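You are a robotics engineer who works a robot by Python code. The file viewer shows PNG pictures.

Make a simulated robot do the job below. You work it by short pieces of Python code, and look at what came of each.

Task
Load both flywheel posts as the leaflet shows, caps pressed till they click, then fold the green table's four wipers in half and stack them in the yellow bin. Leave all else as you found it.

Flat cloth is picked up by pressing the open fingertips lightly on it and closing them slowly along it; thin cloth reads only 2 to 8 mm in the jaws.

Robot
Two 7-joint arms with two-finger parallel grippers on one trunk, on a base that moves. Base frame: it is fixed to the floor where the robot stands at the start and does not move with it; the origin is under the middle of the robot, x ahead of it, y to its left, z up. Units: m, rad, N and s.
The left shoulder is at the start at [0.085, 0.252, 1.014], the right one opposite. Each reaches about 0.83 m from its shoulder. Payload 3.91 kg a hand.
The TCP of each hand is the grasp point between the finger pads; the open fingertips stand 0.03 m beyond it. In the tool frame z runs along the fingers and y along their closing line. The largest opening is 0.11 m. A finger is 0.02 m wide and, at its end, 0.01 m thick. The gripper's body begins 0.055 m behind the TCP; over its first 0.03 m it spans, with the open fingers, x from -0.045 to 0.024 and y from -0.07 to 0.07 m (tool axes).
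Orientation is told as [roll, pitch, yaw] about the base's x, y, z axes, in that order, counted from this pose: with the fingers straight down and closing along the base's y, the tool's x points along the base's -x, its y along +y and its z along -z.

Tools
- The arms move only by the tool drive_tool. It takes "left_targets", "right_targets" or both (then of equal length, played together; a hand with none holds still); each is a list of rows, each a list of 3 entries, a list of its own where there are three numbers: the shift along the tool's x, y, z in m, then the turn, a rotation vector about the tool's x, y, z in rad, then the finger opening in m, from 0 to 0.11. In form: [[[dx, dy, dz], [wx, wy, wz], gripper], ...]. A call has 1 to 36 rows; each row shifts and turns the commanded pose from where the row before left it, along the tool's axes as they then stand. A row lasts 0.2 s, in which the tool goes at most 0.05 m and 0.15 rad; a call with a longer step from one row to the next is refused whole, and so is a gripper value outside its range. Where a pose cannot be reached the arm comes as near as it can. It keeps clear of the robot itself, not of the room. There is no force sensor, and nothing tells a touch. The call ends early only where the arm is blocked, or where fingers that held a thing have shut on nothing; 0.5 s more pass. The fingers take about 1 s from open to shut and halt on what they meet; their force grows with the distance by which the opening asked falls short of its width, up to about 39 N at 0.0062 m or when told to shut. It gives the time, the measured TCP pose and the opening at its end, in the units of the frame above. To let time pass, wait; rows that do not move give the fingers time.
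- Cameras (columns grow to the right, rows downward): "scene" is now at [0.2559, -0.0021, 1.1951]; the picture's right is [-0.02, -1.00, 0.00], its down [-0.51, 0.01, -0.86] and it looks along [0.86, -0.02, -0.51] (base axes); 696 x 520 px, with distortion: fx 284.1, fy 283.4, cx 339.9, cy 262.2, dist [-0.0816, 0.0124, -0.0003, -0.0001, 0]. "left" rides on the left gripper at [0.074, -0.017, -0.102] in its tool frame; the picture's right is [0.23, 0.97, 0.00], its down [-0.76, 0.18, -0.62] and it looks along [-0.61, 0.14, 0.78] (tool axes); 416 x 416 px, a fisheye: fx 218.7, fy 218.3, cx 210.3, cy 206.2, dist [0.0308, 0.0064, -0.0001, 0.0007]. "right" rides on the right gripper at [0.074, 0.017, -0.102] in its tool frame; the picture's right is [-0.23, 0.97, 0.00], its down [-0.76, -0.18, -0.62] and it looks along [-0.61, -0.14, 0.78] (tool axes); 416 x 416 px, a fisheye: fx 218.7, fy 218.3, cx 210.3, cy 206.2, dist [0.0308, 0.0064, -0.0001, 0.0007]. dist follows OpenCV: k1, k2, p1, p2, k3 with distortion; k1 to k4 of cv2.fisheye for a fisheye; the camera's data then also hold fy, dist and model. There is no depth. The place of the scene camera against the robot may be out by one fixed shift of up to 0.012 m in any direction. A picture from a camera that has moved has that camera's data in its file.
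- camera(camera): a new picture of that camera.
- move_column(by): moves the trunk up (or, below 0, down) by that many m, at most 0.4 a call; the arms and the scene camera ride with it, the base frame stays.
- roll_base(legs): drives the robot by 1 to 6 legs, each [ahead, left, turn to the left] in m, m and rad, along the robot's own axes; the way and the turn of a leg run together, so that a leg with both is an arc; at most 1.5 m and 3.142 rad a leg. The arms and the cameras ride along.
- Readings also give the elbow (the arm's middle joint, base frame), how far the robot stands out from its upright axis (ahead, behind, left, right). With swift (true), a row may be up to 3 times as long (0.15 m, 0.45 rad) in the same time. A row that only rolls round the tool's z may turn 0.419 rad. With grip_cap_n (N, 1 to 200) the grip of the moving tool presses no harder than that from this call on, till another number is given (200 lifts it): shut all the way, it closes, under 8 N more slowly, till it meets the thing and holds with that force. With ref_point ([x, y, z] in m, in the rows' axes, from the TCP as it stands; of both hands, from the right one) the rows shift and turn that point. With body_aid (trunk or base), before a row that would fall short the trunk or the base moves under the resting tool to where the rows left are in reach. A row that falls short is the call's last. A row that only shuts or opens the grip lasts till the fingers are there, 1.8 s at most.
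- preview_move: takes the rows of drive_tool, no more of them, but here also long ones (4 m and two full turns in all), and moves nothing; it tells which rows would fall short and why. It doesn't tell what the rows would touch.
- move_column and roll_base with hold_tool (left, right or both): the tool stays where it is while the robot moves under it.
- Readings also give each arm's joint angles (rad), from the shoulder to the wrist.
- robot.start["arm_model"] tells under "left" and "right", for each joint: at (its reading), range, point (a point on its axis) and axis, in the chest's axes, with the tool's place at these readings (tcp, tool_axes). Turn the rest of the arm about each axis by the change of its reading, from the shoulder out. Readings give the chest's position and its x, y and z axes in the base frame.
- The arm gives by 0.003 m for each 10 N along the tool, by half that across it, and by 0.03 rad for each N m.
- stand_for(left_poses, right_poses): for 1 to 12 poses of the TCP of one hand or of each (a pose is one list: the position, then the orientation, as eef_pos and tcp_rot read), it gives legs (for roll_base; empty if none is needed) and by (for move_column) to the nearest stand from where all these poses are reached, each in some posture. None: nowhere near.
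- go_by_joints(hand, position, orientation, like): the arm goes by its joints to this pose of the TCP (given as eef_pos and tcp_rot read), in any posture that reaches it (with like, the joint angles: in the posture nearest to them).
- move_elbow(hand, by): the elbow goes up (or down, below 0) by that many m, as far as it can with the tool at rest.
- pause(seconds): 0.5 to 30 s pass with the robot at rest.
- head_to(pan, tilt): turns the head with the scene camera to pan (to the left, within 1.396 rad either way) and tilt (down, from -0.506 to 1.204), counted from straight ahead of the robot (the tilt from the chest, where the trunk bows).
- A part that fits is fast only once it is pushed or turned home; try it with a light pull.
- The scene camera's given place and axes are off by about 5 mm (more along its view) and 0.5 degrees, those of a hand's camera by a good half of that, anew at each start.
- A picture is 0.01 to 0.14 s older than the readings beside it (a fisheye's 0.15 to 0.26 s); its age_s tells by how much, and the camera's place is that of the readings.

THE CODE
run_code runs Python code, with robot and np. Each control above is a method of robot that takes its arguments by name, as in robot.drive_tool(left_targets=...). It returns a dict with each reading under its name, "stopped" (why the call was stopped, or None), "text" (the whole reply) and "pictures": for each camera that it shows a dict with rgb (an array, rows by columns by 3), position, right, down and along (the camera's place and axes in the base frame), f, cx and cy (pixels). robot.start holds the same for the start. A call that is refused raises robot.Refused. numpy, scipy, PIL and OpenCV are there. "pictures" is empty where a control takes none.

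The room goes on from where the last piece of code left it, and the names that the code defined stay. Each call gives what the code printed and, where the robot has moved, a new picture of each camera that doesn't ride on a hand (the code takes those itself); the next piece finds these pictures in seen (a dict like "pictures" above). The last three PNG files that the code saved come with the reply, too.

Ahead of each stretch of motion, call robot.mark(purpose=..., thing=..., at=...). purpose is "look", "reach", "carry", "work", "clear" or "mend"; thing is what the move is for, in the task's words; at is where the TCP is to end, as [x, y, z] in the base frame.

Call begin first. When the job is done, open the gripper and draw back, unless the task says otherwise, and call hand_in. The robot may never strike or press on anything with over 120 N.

Request:
begin()

```text
The code runs in /workdir/runs/start0.
time: 0.0
left_eef_pos: [0.4921, 0.064, 0.9685]
left_tcp_rot: [0.006, 0.007, -0.005]
left_opening: 0.11
left_joint angles: [2.484, 0.387, -1.522, 1.679, -1.267, 1.705, -1.829]
left_elbow: [0.3899, 0.35, 1.1101]
right_eef_pos: [0.3449, -0.2583, 1.0483]
right_tcp_rot: [-0.005, 0.0, 0.0]
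right_opening: 0.11
right_joint angles: [0.461, 2.286, 0.716, 2.204, 2.412, -1.494, 0.922]
right_elbow: [0.1421, -0.49, 1.241]
trunk travel left (down, up): [-0.274, 0.241]
robot x, y, heading: [-0.0006, 0.0005, -0.001]
stands out: [0.54, 0.32, 0.41, 0.57]
chest position: [0.0688, -0.0, 1.0251]
chest axes: [[0.8193, 0.0, -0.5734], [0.0, 1.0, 0.0], [0.5734, 0.0, 0.8193]]
head pan, tilt: [-0.021, 0.534]
at 0 s; pictures: scene
```

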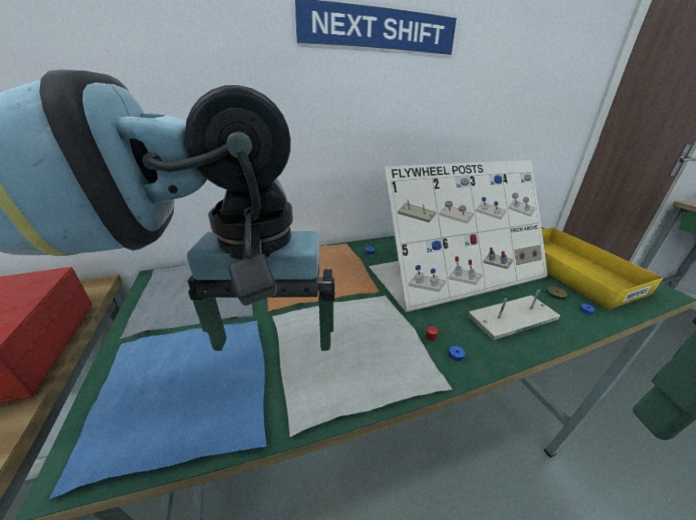

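```python
import numpy as np, cv2
from PIL import Image
print(robot.start.keys())
print(robot.start['text'])
print(robot.start['arm_model'])
def save(img,name,scale=1,box=None):
    im=Image.fromarray(img)
    if box: im=im.crop(box)
    if scale!=1: im=im.resize((int(im.width*scale),int(im.height*scale)),Image.LANCZOS)
    im.save(name)
s=robot.camera(camera='scene'); print(s['text']); P=s['pictures']['scene']; print({k:v for k,v in P.items() if k!='rgb'})
save(P['rgb'],'a.png',5,(370,150,570,320))
l=robot.camera(camera='left')['pictures']['left']; r=robot.camera(camera='right')['pictures']['right']
print({k:v for k,v in r.items() if k!='rgb'})
save(l['rgb'],'l.png',2); save(r['rgb'],'r.png',2)
```

```text
dict_keys(['stopped', 'text', 'time', 'left_eef_pos', 'left_tcp_rot', 'left_opening', 'left_joint angles', 'left_elbow', 'right_eef_pos', 'right_tcp_rot', 'right_opening', 'right_joint angles', 'right_elbow', 'trunk travel left (down, up)', 'robot x, y, heading', 'stands out', 'chest position', 'chest axes', 'head pan, tilt', 'pictures', 'arm_model'])
time: 0.0
left_eef_pos: [0.4921, 0.064, 0.9685]
left_tcp_rot: [0.006, 0.007, -0.005]
left_opening: 0.11
left_joint angles: [2.484, 0.387, -1.522, 1.679, -1.267, 1.705, -1.829]
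left_elbow: [0.3899, 0.35, 1.1101]
right_eef_pos: [0.3449, -0.2583, 1.0483]
right_tcp_rot: [-0.005, 0.0, 0.0]
right_opening: 0.11
right_joint angles: [0.461, 2.286, 0.716, 2.204, 2.412, -1.494, 0.922]
right_elbow: [0.1421, -0.49, 1.241]
trunk travel left (down, up): [-0.274, 0.241]
robot x, y, heading: [-0.0006, 0.0005, -0.001]
stands out: [0.54, 0.32, 0.41, 0.57]
chest position: [0.0688, -0.0, 1.0251]
chest axes: [[0.8193, 0.0, -0.5734], [0.0, 1.0, 0.0], [0.5734, 0.0, 0.8193]]
head pan, tilt: [-0.021, 0.534]
{'left': {'at': [2.4836, 0.38711, -1.5214, 1.67813, -1.26763, 1.70606, -1.82841], 'range': [[-1.15192, 2.96706], [-0.40143, 2.56563], [-2.56563, 2.56563], [0.03491, 2.51327], [-2.86234, 2.86234], [-2.00713, 2.00713], [-3.00197, 3.00197]], 'point': [[0.02, 0.182, 0.0], [0.02, 0.252, 0.0], [0.0765, 0.2897, 0.0731], [0.2142, 0.3499, 0.2537], [0.2445, 0.2638, 0.301], [0.2716, 0.0633, 0.3528], [0.3028, 0.0635, 0.3075]], 'axis': [[0.0, -1.0, 0.0], [-0.7912, 0.0, 0.6116], [-0.5663, -0.3775, -0.7327], [0.8016, -0.0456, -0.5961], [-0.1298, 0.96, -0.2481], [0.7963, 0.25, 0.5509], [-0.5679, -0.0046, 0.8231]], 'slides': [False, False, False, False, False, False, False], 'tcp': [0.3795, 0.0641, 0.1964], 'tool_axes': [[-0.8231, 0.005, -0.5679], [0.0015, 1.0, 0.0066], [0.5679, 0.0046, -0.8231]]}, 'right': {'at': [0.46024, 2.28621, 0.71489, 2.20435, 2.41135, -1.49418, 0.92136], 'range': [[-1.15192, 2.96706], [-0.40143, 2.56563], [-2.56563, 2.56563], [0.03491, 2.51327], [-2.86234, 2.86234], [-2.00713, 2.00713], [-3.00197, 3.00197]], 'point': [[0.02, -0.182, 0.0], [0.02, -0.252, 0.0], [-0.0091, -0.3274, 0.0587], [-0.0632, -0.4903, 0.2189], [-0.009, -0.4229, 0.2745], [0.1039, -0.2572, 0.3329], [0.1355, -0.2575, 0.2878]], 'axis': [[0.0, -1.0, 0.0], [-0.896, 0.0, -0.4441], [-0.2913, -0.7548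, 0.5877], [-0.8405, 0.4953, 0.2196], [0.5406, 0.7934, 0.2796], [0.65, -0.605, 0.4598], [0.5738, -0.0059, -0.819]], 'slides': [False, False, False, False, False, False, False], 'tcp': [0.2129, -0.2583, 0.1773], 'tool_axes': [[-0.819, 0.0004, -0.5738], [0.0037, 1.0, -0.0046], [0.5738, -0.0059, -0.819]]}}
taken
{'position': array([ 0.2559, -0.0021,  1.1951]), 'right': array([-0.0204, -0.9998,  0.    ]), 'down': array([-0.5087,  0.0104, -0.8609]), 'along': array([ 0.8607, -0.0176, -0.5088]), 'f': 284.1, 'cx': 339.9, 'cy': 262.2, 'fy': 283.4, 'dist': array([-0.0816,  0.0124, -0.0003, -0.0001,  0.    ]), 'model': 'radial', 'age_s': 0.028}
{'position': array([ 0.2723, -0.2411,  1.151 ]), 'right': array([ 0.2261,  0.9741, -0.007 ]), 'down': array([ 0.7623, -0.1725,  0.6238]), 'along': array([ 0.6064, -0.1464, -0.7815]), 'f': 218.7, 'cx': 210.3, 'cy': 206.2, 'fy': 218.3, 'dist': array([ 0.0308,  0.0064, -0.0001,  0.0007]), 'model': 'fisheye', 'age_s': 0.22}
at 0 s; pictures: a.png, l.png, r.png
```

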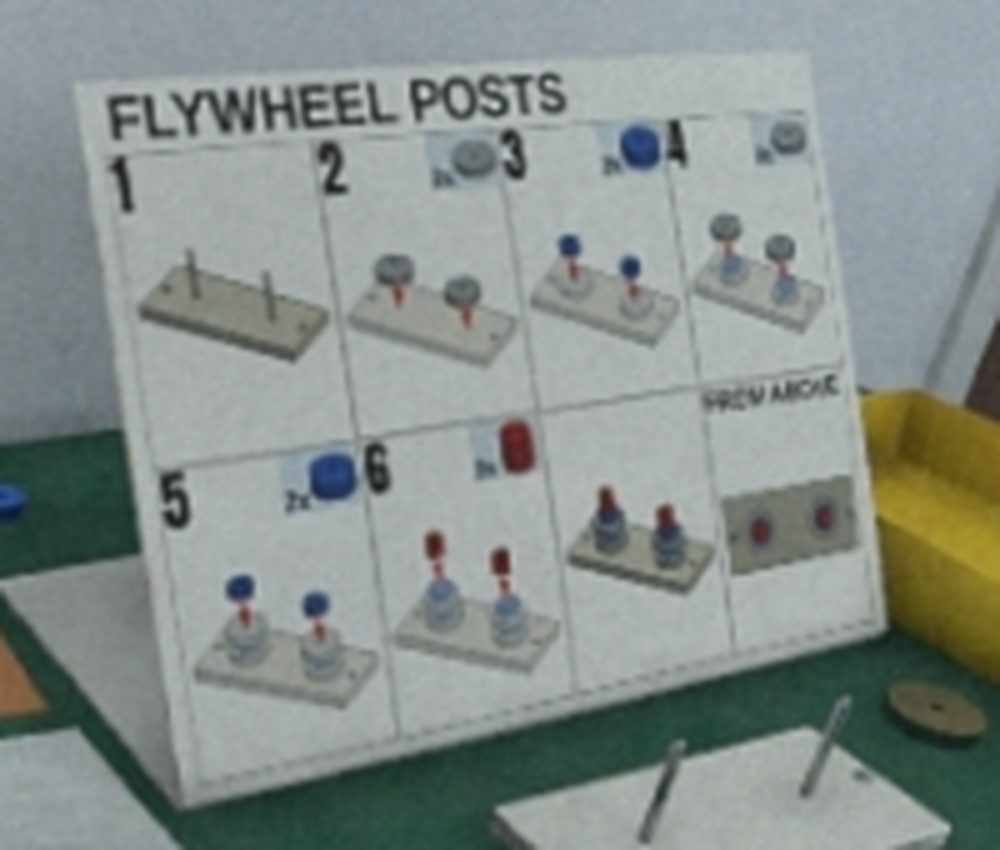

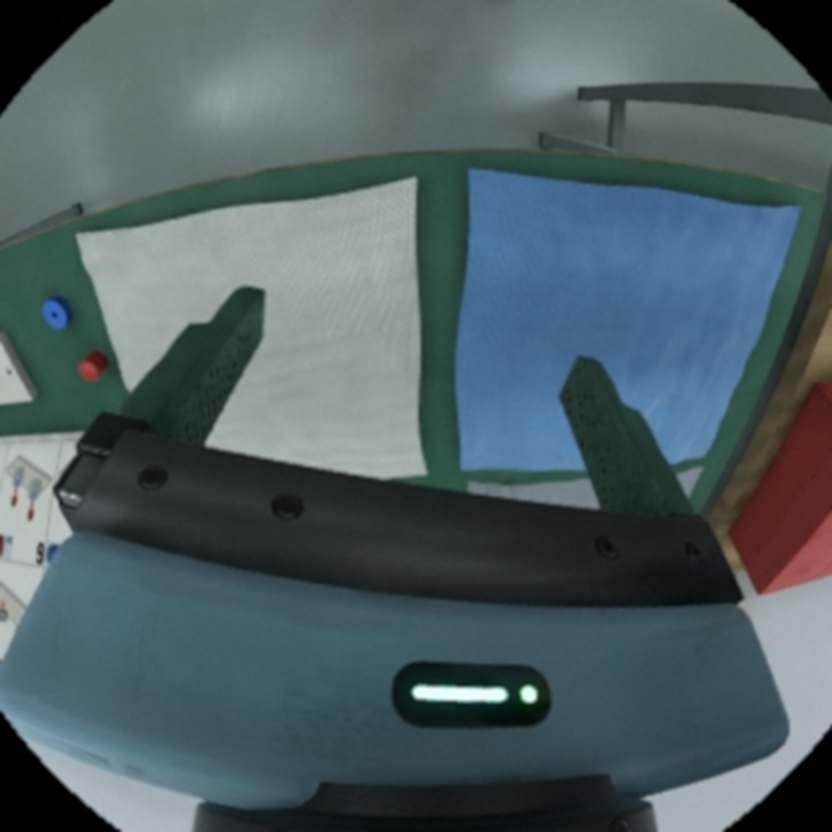

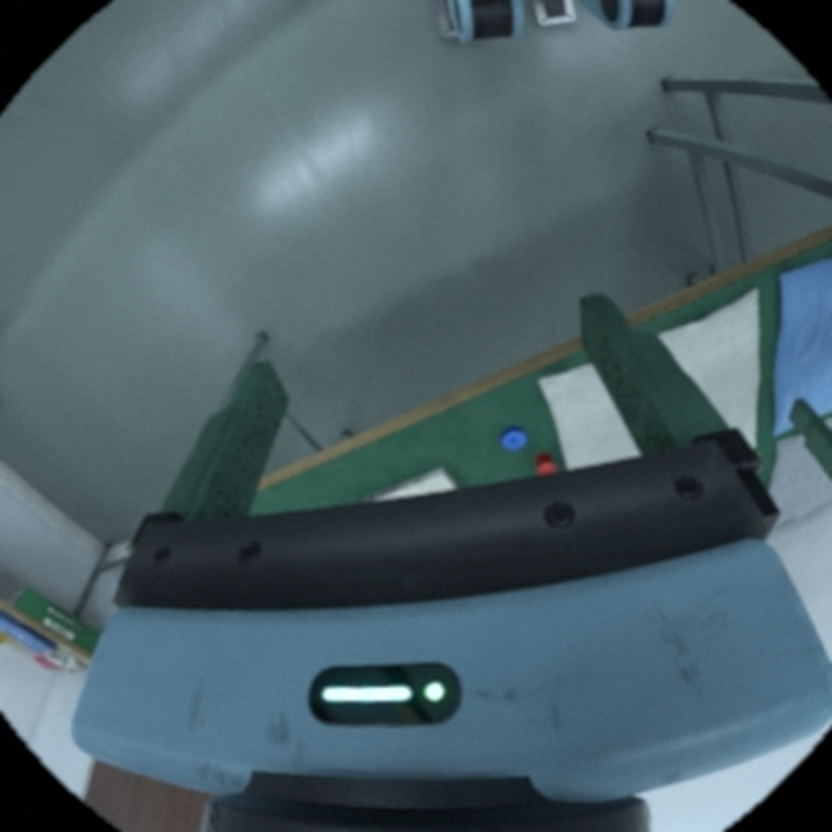

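```python
def grab(cam='scene',n=6):
    ps=[robot.camera(camera=cam)['pictures'][cam] for i in range(n)]
    P=dict(ps[-1]); P['rgb']=np.clip(np.mean([p['rgb'].astype(float) for p in ps],0)+0.5,0,255).astype(np.uint8)
    return P
S0=grab()
save(S0['rgb'],'a.png',2)
robot.mark(purpose='look',thing='flywheel parts',at=[0.3449,-0.2583,1.0483])
r=robot.head_to(pan=-0.6,tilt=0.6)
S1=grab(); print({k:v for k,v in S1.items() if k!='rgb'})
save(S1['rgb'],'b.png',2)
```

```text
{'position': array([ 0.2359, -0.0571,  1.1884]), 'right': array([-0.5645, -0.8255,  0.    ]), 'down': array([-0.4657,  0.3184, -0.8257]), 'along': array([ 0.6816, -0.4661, -0.5641]), 'f': 284.1, 'cx': 339.9, 'cy': 262.2, 'fy': 283.4, 'dist': array([-0.0816,  0.0124, -0.0003, -0.0001,  0.    ]), 'model': 'radial', 'age_s': 0.045}
at 1 s; pictures: scene, a.png, b.png
```

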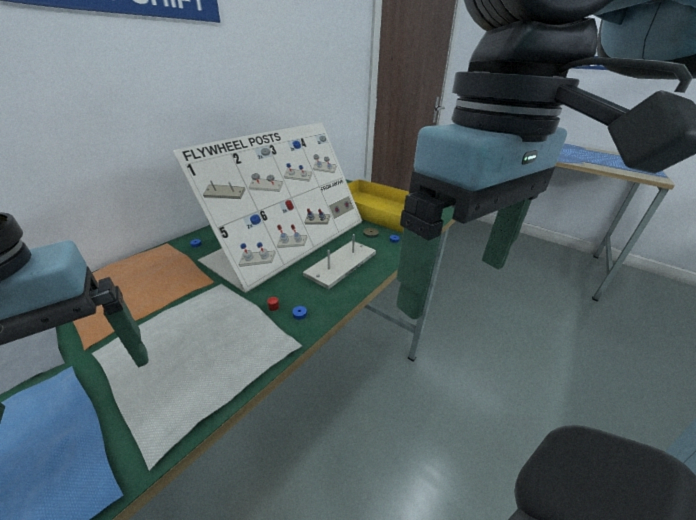

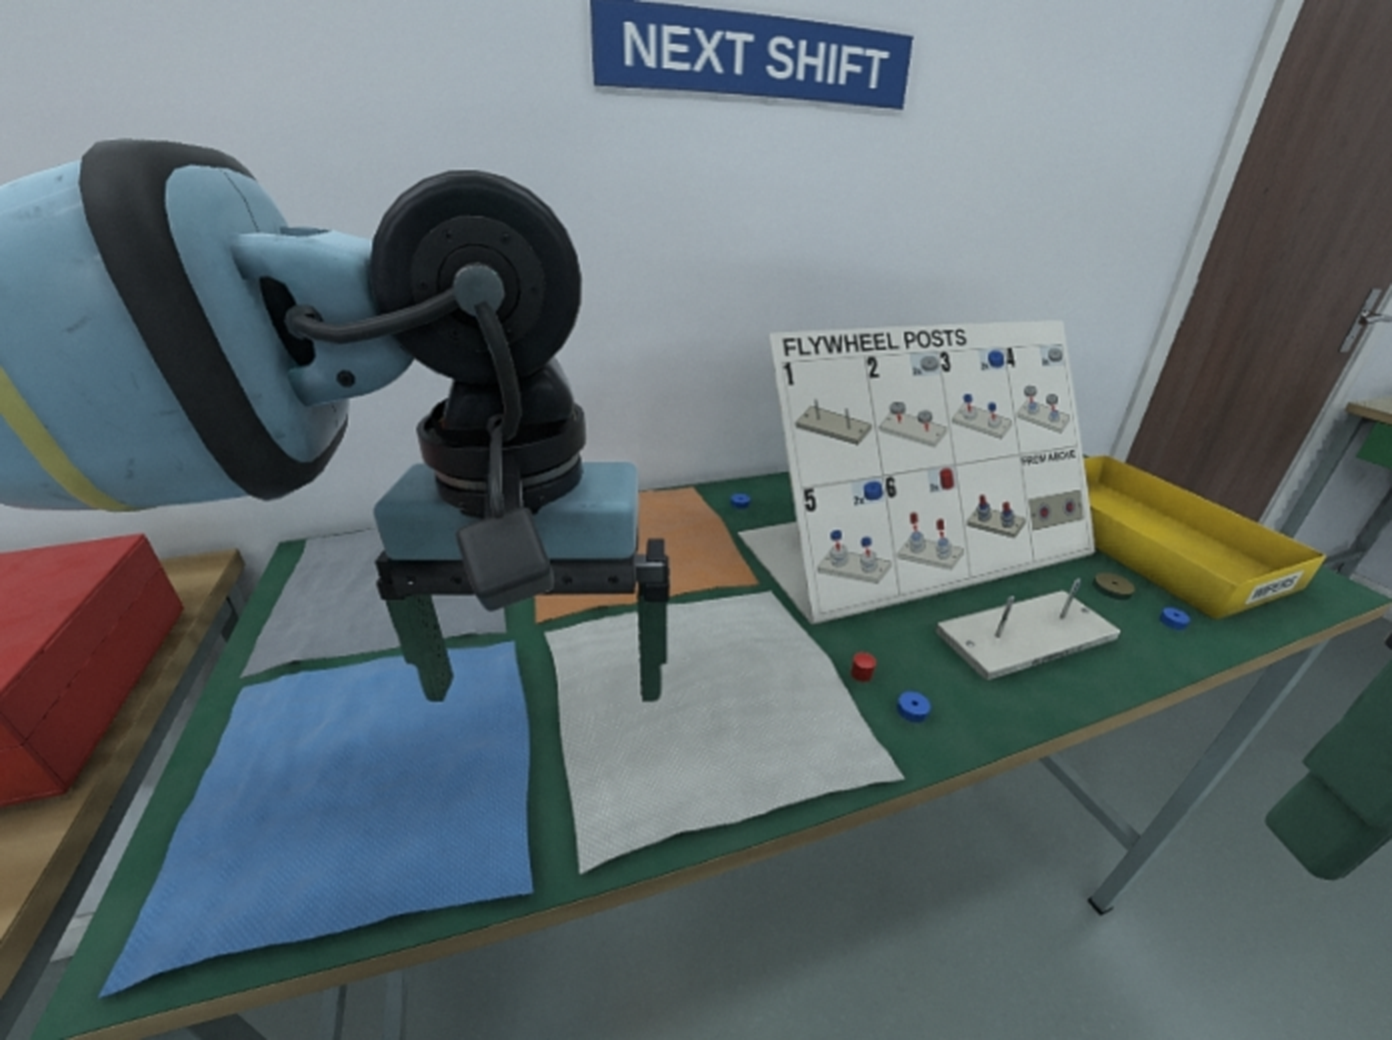

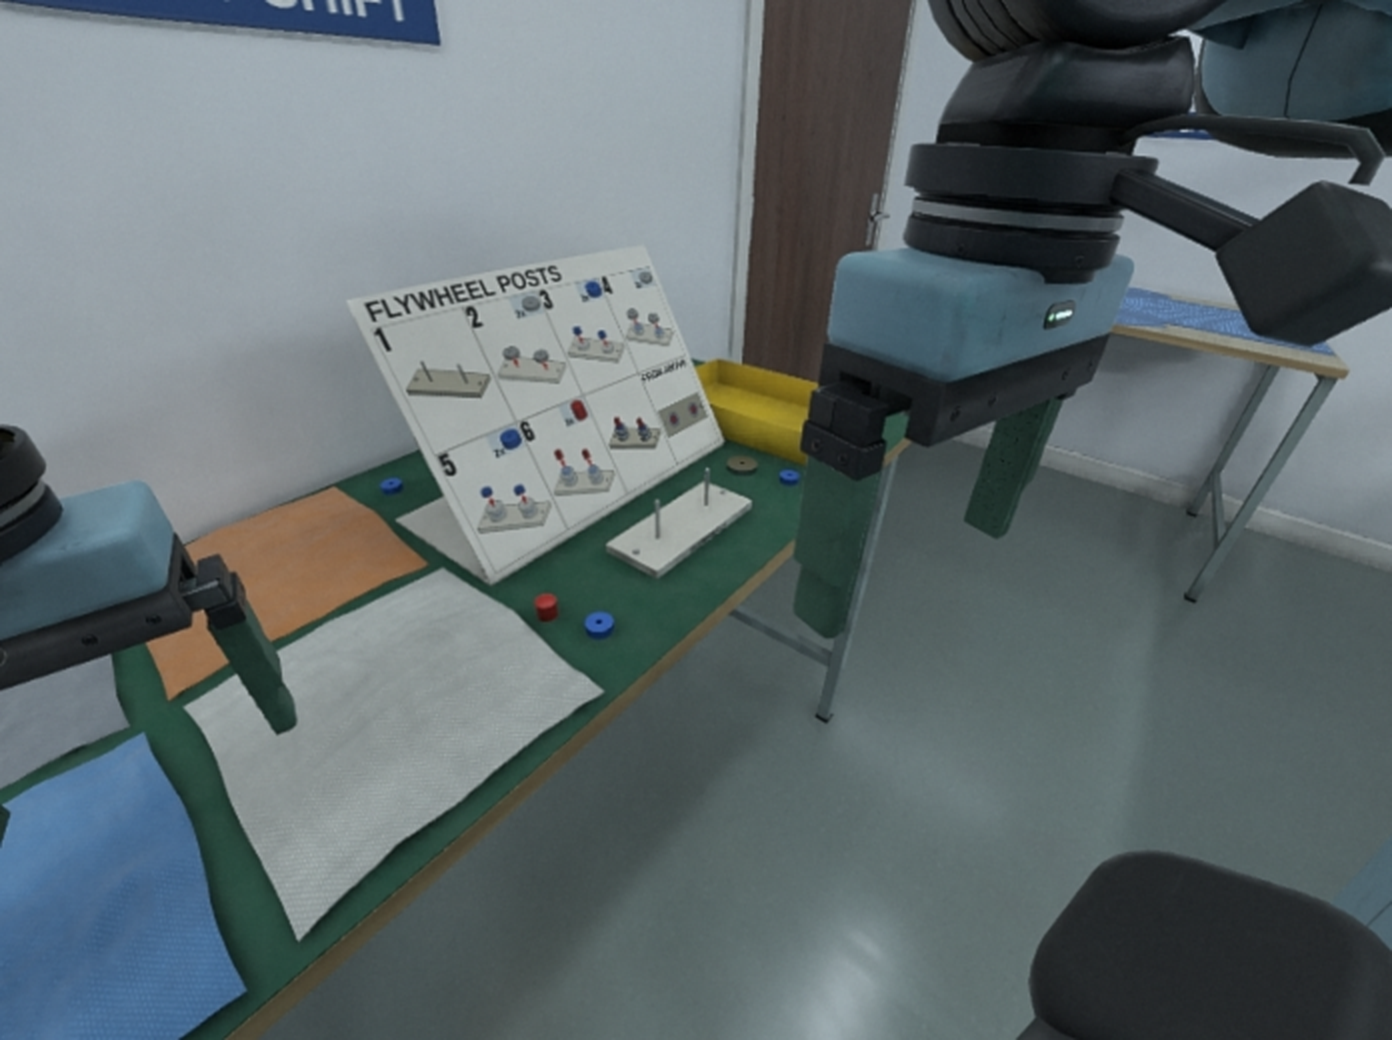

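```python
from scipy.spatial.transform import Rotation as Rot
def Kof(P): return np.array([[P['f'],0,P['cx']],[0,P['fy'],P['cy']],[0,0,1.]])
def Rof(P):
    R=np.stack([P['right'],P['down'],P['along']],1)
    U,_,V=np.linalg.svd(R); return U@V
def rays(P,uv):
    uv=np.array(uv,float).reshape(-1,1,2)
    if P['model']=='fisheye':
        k=np.array(P['dist'],float)
        m=(uv[:,0]-[P['cx'],P['cy']])/[P['f'],P['fy']]
        td=np.linalg.norm(m,axis=1); t=td.copy()
        for i in range(15):
            f=t*(1+k[0]*t**2+k[1]*t**4+k[2]*t**6+k[3]*t**8)-td
            t-=f/(1+3*k[0]*t**2+5*k[1]*t**4+7*k[2]*t**6+9*k[3]*t**8)
        d=np.c_[m/np.maximum(td,1e-9)[:,None]*np.sin(t)[:,None],np.cos(t)]
    else:
        n=cv2.undistortPointsIter(uv,Kof(P),np.array(P['dist'],float),None,None,(3,50,1e-9))[:,0]
        d=np.c_[n,np.ones(len(n))]; d/=np.linalg.norm(d,axis=1)[:,None]
    return d@Rof(P).T
def proj(P,X):
    X=np.array(X,float).reshape(-1,3); c=(X-P['position'])@Rof(P)
    k=np.array(P['dist'],float)
    if P['model']=='fisheye':
        r=np.hypot(c[:,0],c[:,1]); t=np.arctan2(r,c[:,2])
        td=t*(1+k[0]*t**2+k[1]*t**4+k[2]*t**6+k[3]*t**8)
        m=c[:,:2]/np.maximum(r,1e-12)[:,None]*td[:,None]
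    else:
        x=c[:,0]/c[:,2];y=c[:,1]/c[:,2];r2=x*x+y*y
        g=1+k[0]*r2+k[1]*r2**2+k[4]*r2**3
        m=np.c_[x*g+2*k[2]*x*y+k[3]*(r2+2*x*x),y*g+k[2]*(r2+2*y*y)+2*k[3]*x*y]
        m[(c[:,2]<=0)|(r2>6)]=-100
    return m*[P['f'],P['fy']]+[P['cx'],P['cy']]
def onz(P,uv,z):
    d=rays(P,uv); t=(z-P['position'][2])/d[:,2]
    return np.squeeze(P['position']+d*t[:,None])
def tri(obs):
    A=np.zeros((3,3));b=np.zeros(3)
    for P,uv in obs:
        d=rays(P,uv)[0]; M=np.eye(3)-np.outer(d,d); A+=M; b+=M@P['position']
    X=np.linalg.solve(A,b)
    return X,[np.round(proj(P,X)[0]-uv,1) for P,uv in obs]
np.set_printoptions(precision=4,suppress=True,linewidth=160)
L0=grab('left'); R0=grab('right')
h=lambda u,v,s=2:((u+.5)/s-.5,(v+.5)/s-.5)
for name,o in dict(
 white_fr=[(S0,h(903,778)),(S1,h(604,691)),(L0,h(77,234)),(R0,h(539,379))],
 white_fl=[(S0,h(581,873)),(S1,h(300,940)),(L0,h(417,177)),(R0,h(758,290))],
 blue_fr=[(S0,h(532,893)),(S1,h(246,990)),(L0,h(469,169))],
 blue_fl=[(S0,h(101,995)),(L0,h(800,207))],
 spacer=[(S0,h(913,703)),(S1,h(599,621)),(L0,h(55,314)),(R0,h(514,438))]).items():
    print(name,*tri(o))
```

```text
white_fr [ 0.5227 -0.1816  0.8065] [array([ 0.1, -0.7]), array([2.6, 2.1]), array([-0.8,  3.4]), array([ 1.5, -0.8])]
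white_fl [0.4573 0.0576 0.8075] [array([ 2.2, -2.1]), array([5.6, 0.1]), array([1.8, 4.2]), array([ 2.5, -2.1])]
blue_fr [0.4373 0.0845 0.8246] [array([ 2.2, -3.4]), array([2.9, 0.6]), array([ 4.5, -0.9])]
blue_fl [0.3751 0.3375 0.7975] [array([3.7, 2.6]), array([2.6, 2.3])]
spacer [ 0.5905 -0.2137  0.813 ] [array([0.6, 0.2]), array([2.5, 2.9]), array([-0.7,  3.8]), array([1.5, 0.2])]
at 1 s; pictures: none, as the robot has not moved
```

```python
def topview(P,z,xr,yr,res=0.001,grid=0.1,name=None,O=np.zeros(2),ang=0.):
    xs=np.arange(xr[1],xr[0],-res); ys=np.arange(yr[1],yr[0],-res)
    X,Y=np.meshgrid(xs,ys,indexing='ij')
    c,s=np.cos(ang),np.sin(ang)
    W=np.c_[O[0]+c*X.ravel()-s*Y.ravel(),O[1]+s*X.ravel()+c*Y.ravel(),np.full(X.size,z)]
    uv=proj(P,W).astype(np.float32).reshape(X.shape+(2,))
    im=cv2.remap(P['rgb'],uv[...,0],uv[...,1],cv2.INTER_CUBIC)
    if grid:
        ov=im.copy()
        for x in np.arange(np.ceil(xr[0]/grid)*grid,xr[1],grid):
            r=int(round((xr[1]-x)/res)); cv2.line(ov,(0,r),(im.shape[1],r),(255,255,0),1); cv2.putText(im,'%.3g'%(round(x,4)),(2,r-2),0,0.45,(255,255,0),1);cv2.putText(ov,'%.3g'%(round(x,4)),(2,r-2),0,0.45,(255,255,0),1)
        for y in np.arange(np.ceil(yr[0]/grid)*grid,yr[1],grid):
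            cc=int(round((yr[1]-y)/res)); cv2.line(ov,(cc,0),(cc,im.shape[0]),(255,255,0),1); cv2.putText(im,'%.3g'%(round(y,4)),(cc+2,12),0,0.45,(255,255,0),1);cv2.putText(ov,'%.3g'%(round(y,4)),(cc+2,12),0,0.45,(255,255,0),1)
        im=cv2.addWeighted(ov,0.35,im,0.65,0)
    if name: Image.fromarray(im).save(name)
    return im
topview(S0,0.80,(0.3,1.35),(-0.95,0.55),0.0012,name='a.png')
topview(S1,0.80,(0.3,1.35),(-0.95,0.55),0.0012,name='b.png')
for n,o in dict(tl=[(S0,h(770,334)),(S1,h(348,299))],bl=[(S0,h(811,623)),(S1,h(490,584))],br=[(S0,h(1095,552)),(S1,h(724,442))],tr=[(S0,h(1063,321)),(S1,h(645,246))]).items(): print(n,*tri(o))
```

```text
tl [ 0.8238 -0.1023  1.079 ] [array([ 0.4, -1.4]), array([0. , 1.6])]
bl [ 0.6777 -0.1386  0.836 ] [array([ 0.5, -1.2]), array([-0.1,  1.3])]
br [ 0.78   -0.501   0.8446] [array([ 0.4, -0.9]), array([-0.1,  0.8])]
tr [ 0.9312 -0.4762  1.0772] [array([ 0.3, -0.7]), array([-0.1,  0.7])]
at 1 s; pictures: a.png, b.png
```

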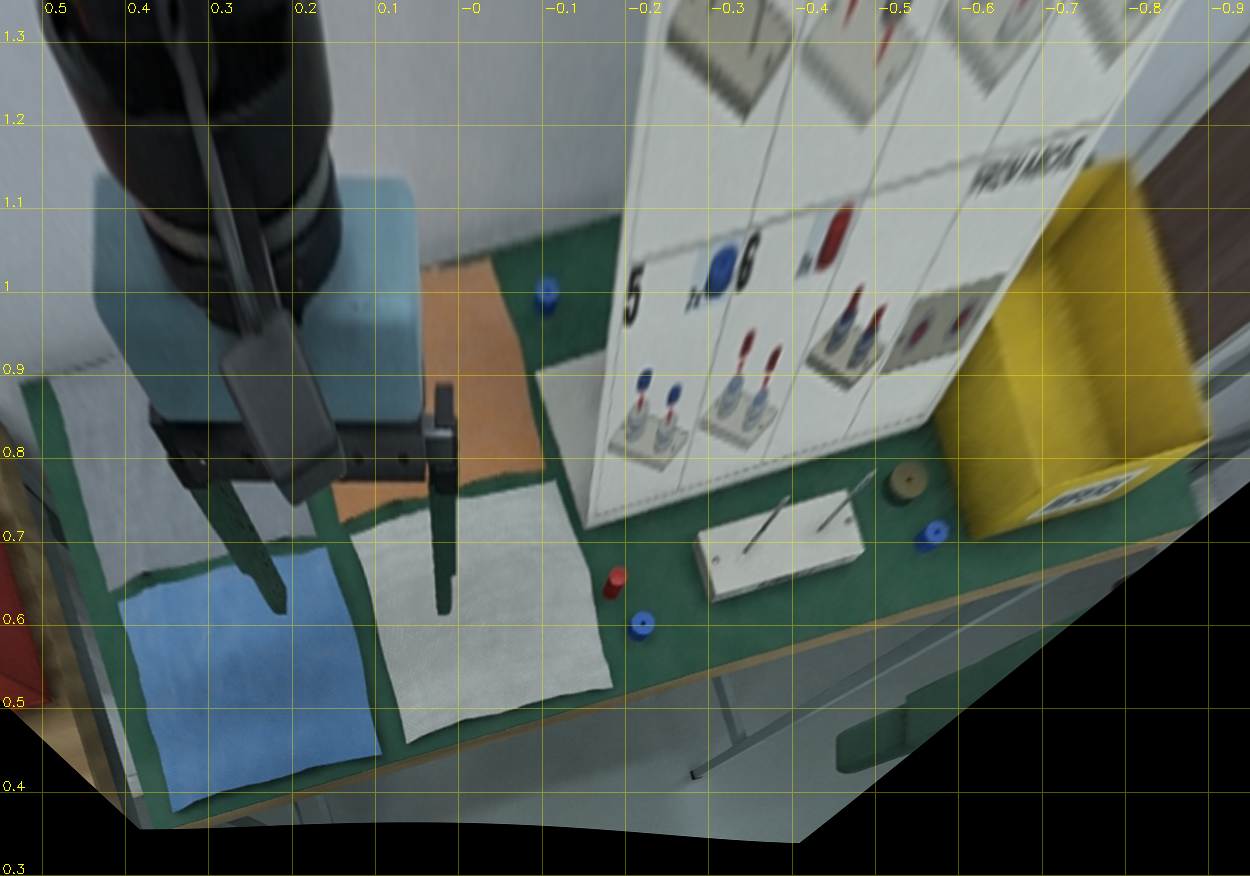

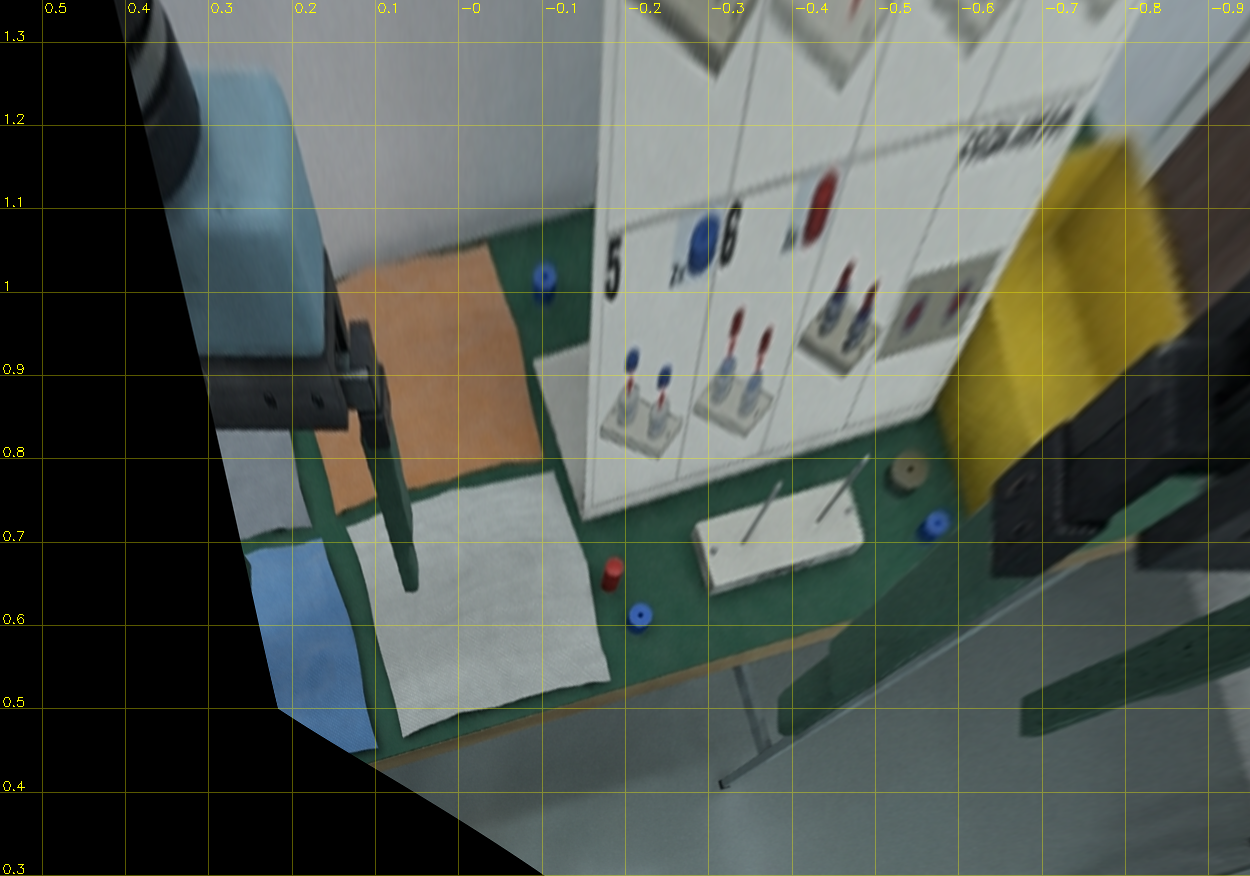

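```python
r=robot.head_to(pan=-1.39,tilt=0.35)
S2=grab(); save(S2['rgb'],'a.png',2)
r=robot.head_to(pan=1.15,tilt=0.5)
S3=grab(); save(S3['rgb'],'b.png',2)
```

```text
at 6 s; pictures: scene, a.png, b.png
```

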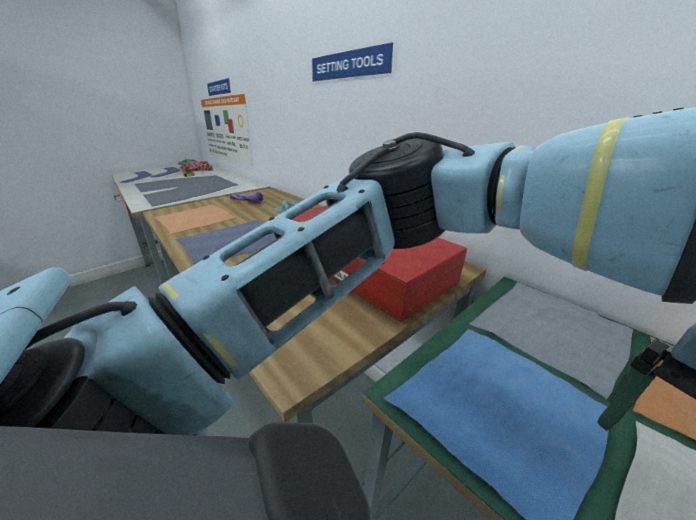

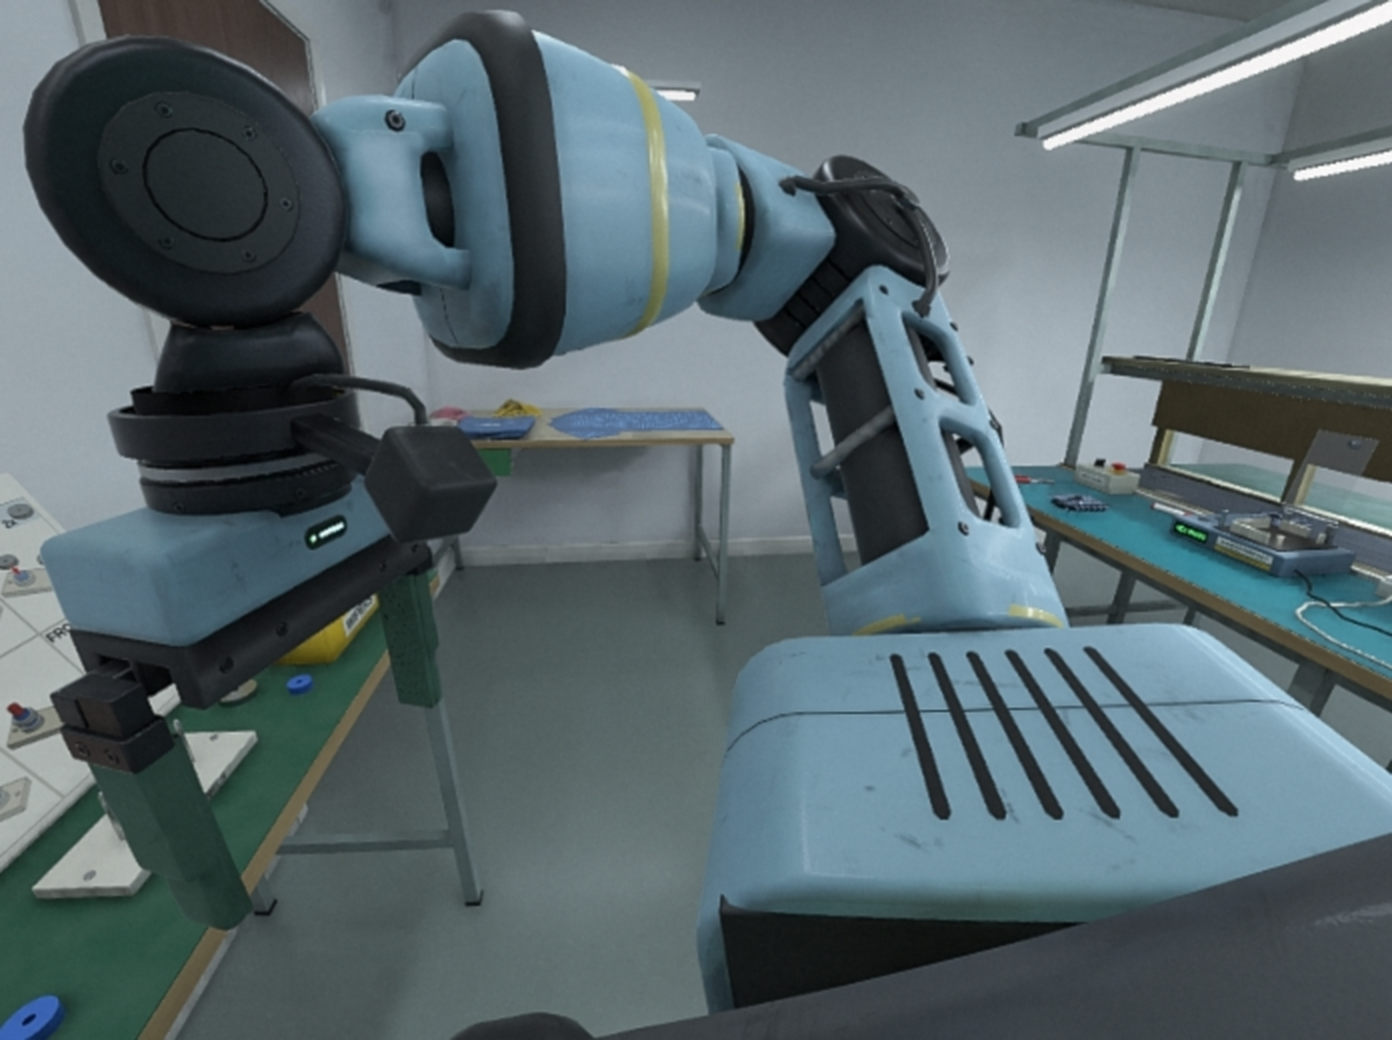

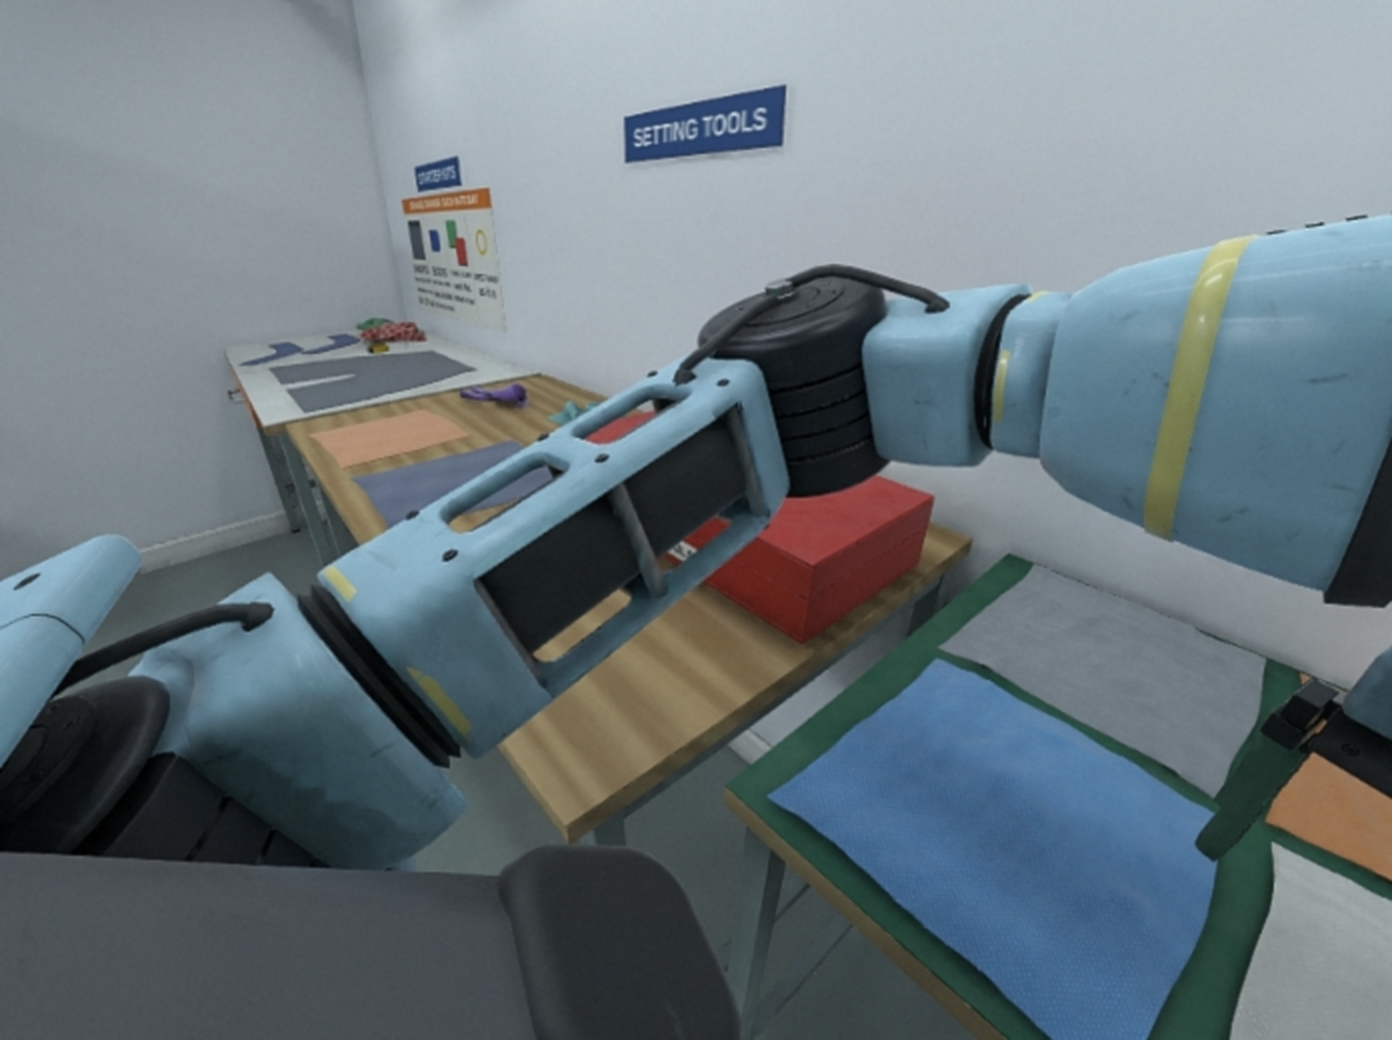

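```python
print(onz(R0,[h(480,38),h(555,25),h(640,25)],0.1))
print(rays(R0,[h(480,38),h(555,25),h(640,25)]))
print(onz(S0,[h(1100,908)],0.0), onz(S2,[h(473,900),h(264,910)],0.0))
for n,o in dict(frontleft=[(S3,h(727,786))],backleft=[(S3,h(1010,553))]).items(): print(n,onz(o[0][0],o[0][1],0.805))
print(onz(S0,[h(35,1036),h(1380,612),h(280,543),h(780,474),h(700,846)],0.805))
save(S0['rgb'],'a.png',6,(440,260,680,370))
save(S2['rgb'],'b.png',6,(0,230,240,520))
import inspect
print([m for m in dir(robot) if not m.startswith('_')])
print(robot.stand_for(left_poses=[[0.98,-0.1,0.84,0,0,0.27]],right_poses=[[0.70,-0.42,0.9,0,0,0.27]]))
```

```text
[[ 0.1255 -0.0867  0.1   ]
 [ 0.1164  0.0812  0.1   ]
 [ 0.1246  0.2821  0.1   ]]
[[-0.1369  0.144  -0.9801]
 [-0.1404  0.2903 -0.9466]
 [-0.1248  0.4421 -0.8882]]
[ 0.7484 -0.8529  0.    ] [[ 0.7834 -0.8607  0.    ]
 [ 1.2314 -0.7266  0.    ]]
frontleft [0.346  0.3435 0.805 ]
backleft [0.8646 0.4974 0.805 ]
[[ 0.3556  0.3593  0.805 ]
 [ 0.6967 -0.8335  0.805 ]
 [ 0.879   0.5179  0.805 ]
 [ 1.0727 -0.178   0.805 ]
 [ 0.4737 -0.0203  0.805 ]]
['Refused', 'start']
{'stopped': None, 'text': 'legs: [[0.375, -0.15, 0.0], [0.0, 0.0, -0.262]]\nby: 0.1', 'legs': [[0.375, -0.15, 0.0], [0.0, 0.0, -0.262]], 'by': 0.1, 'pictures': {}}
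at 6 s; pictures: scene, a.png, b.png
```

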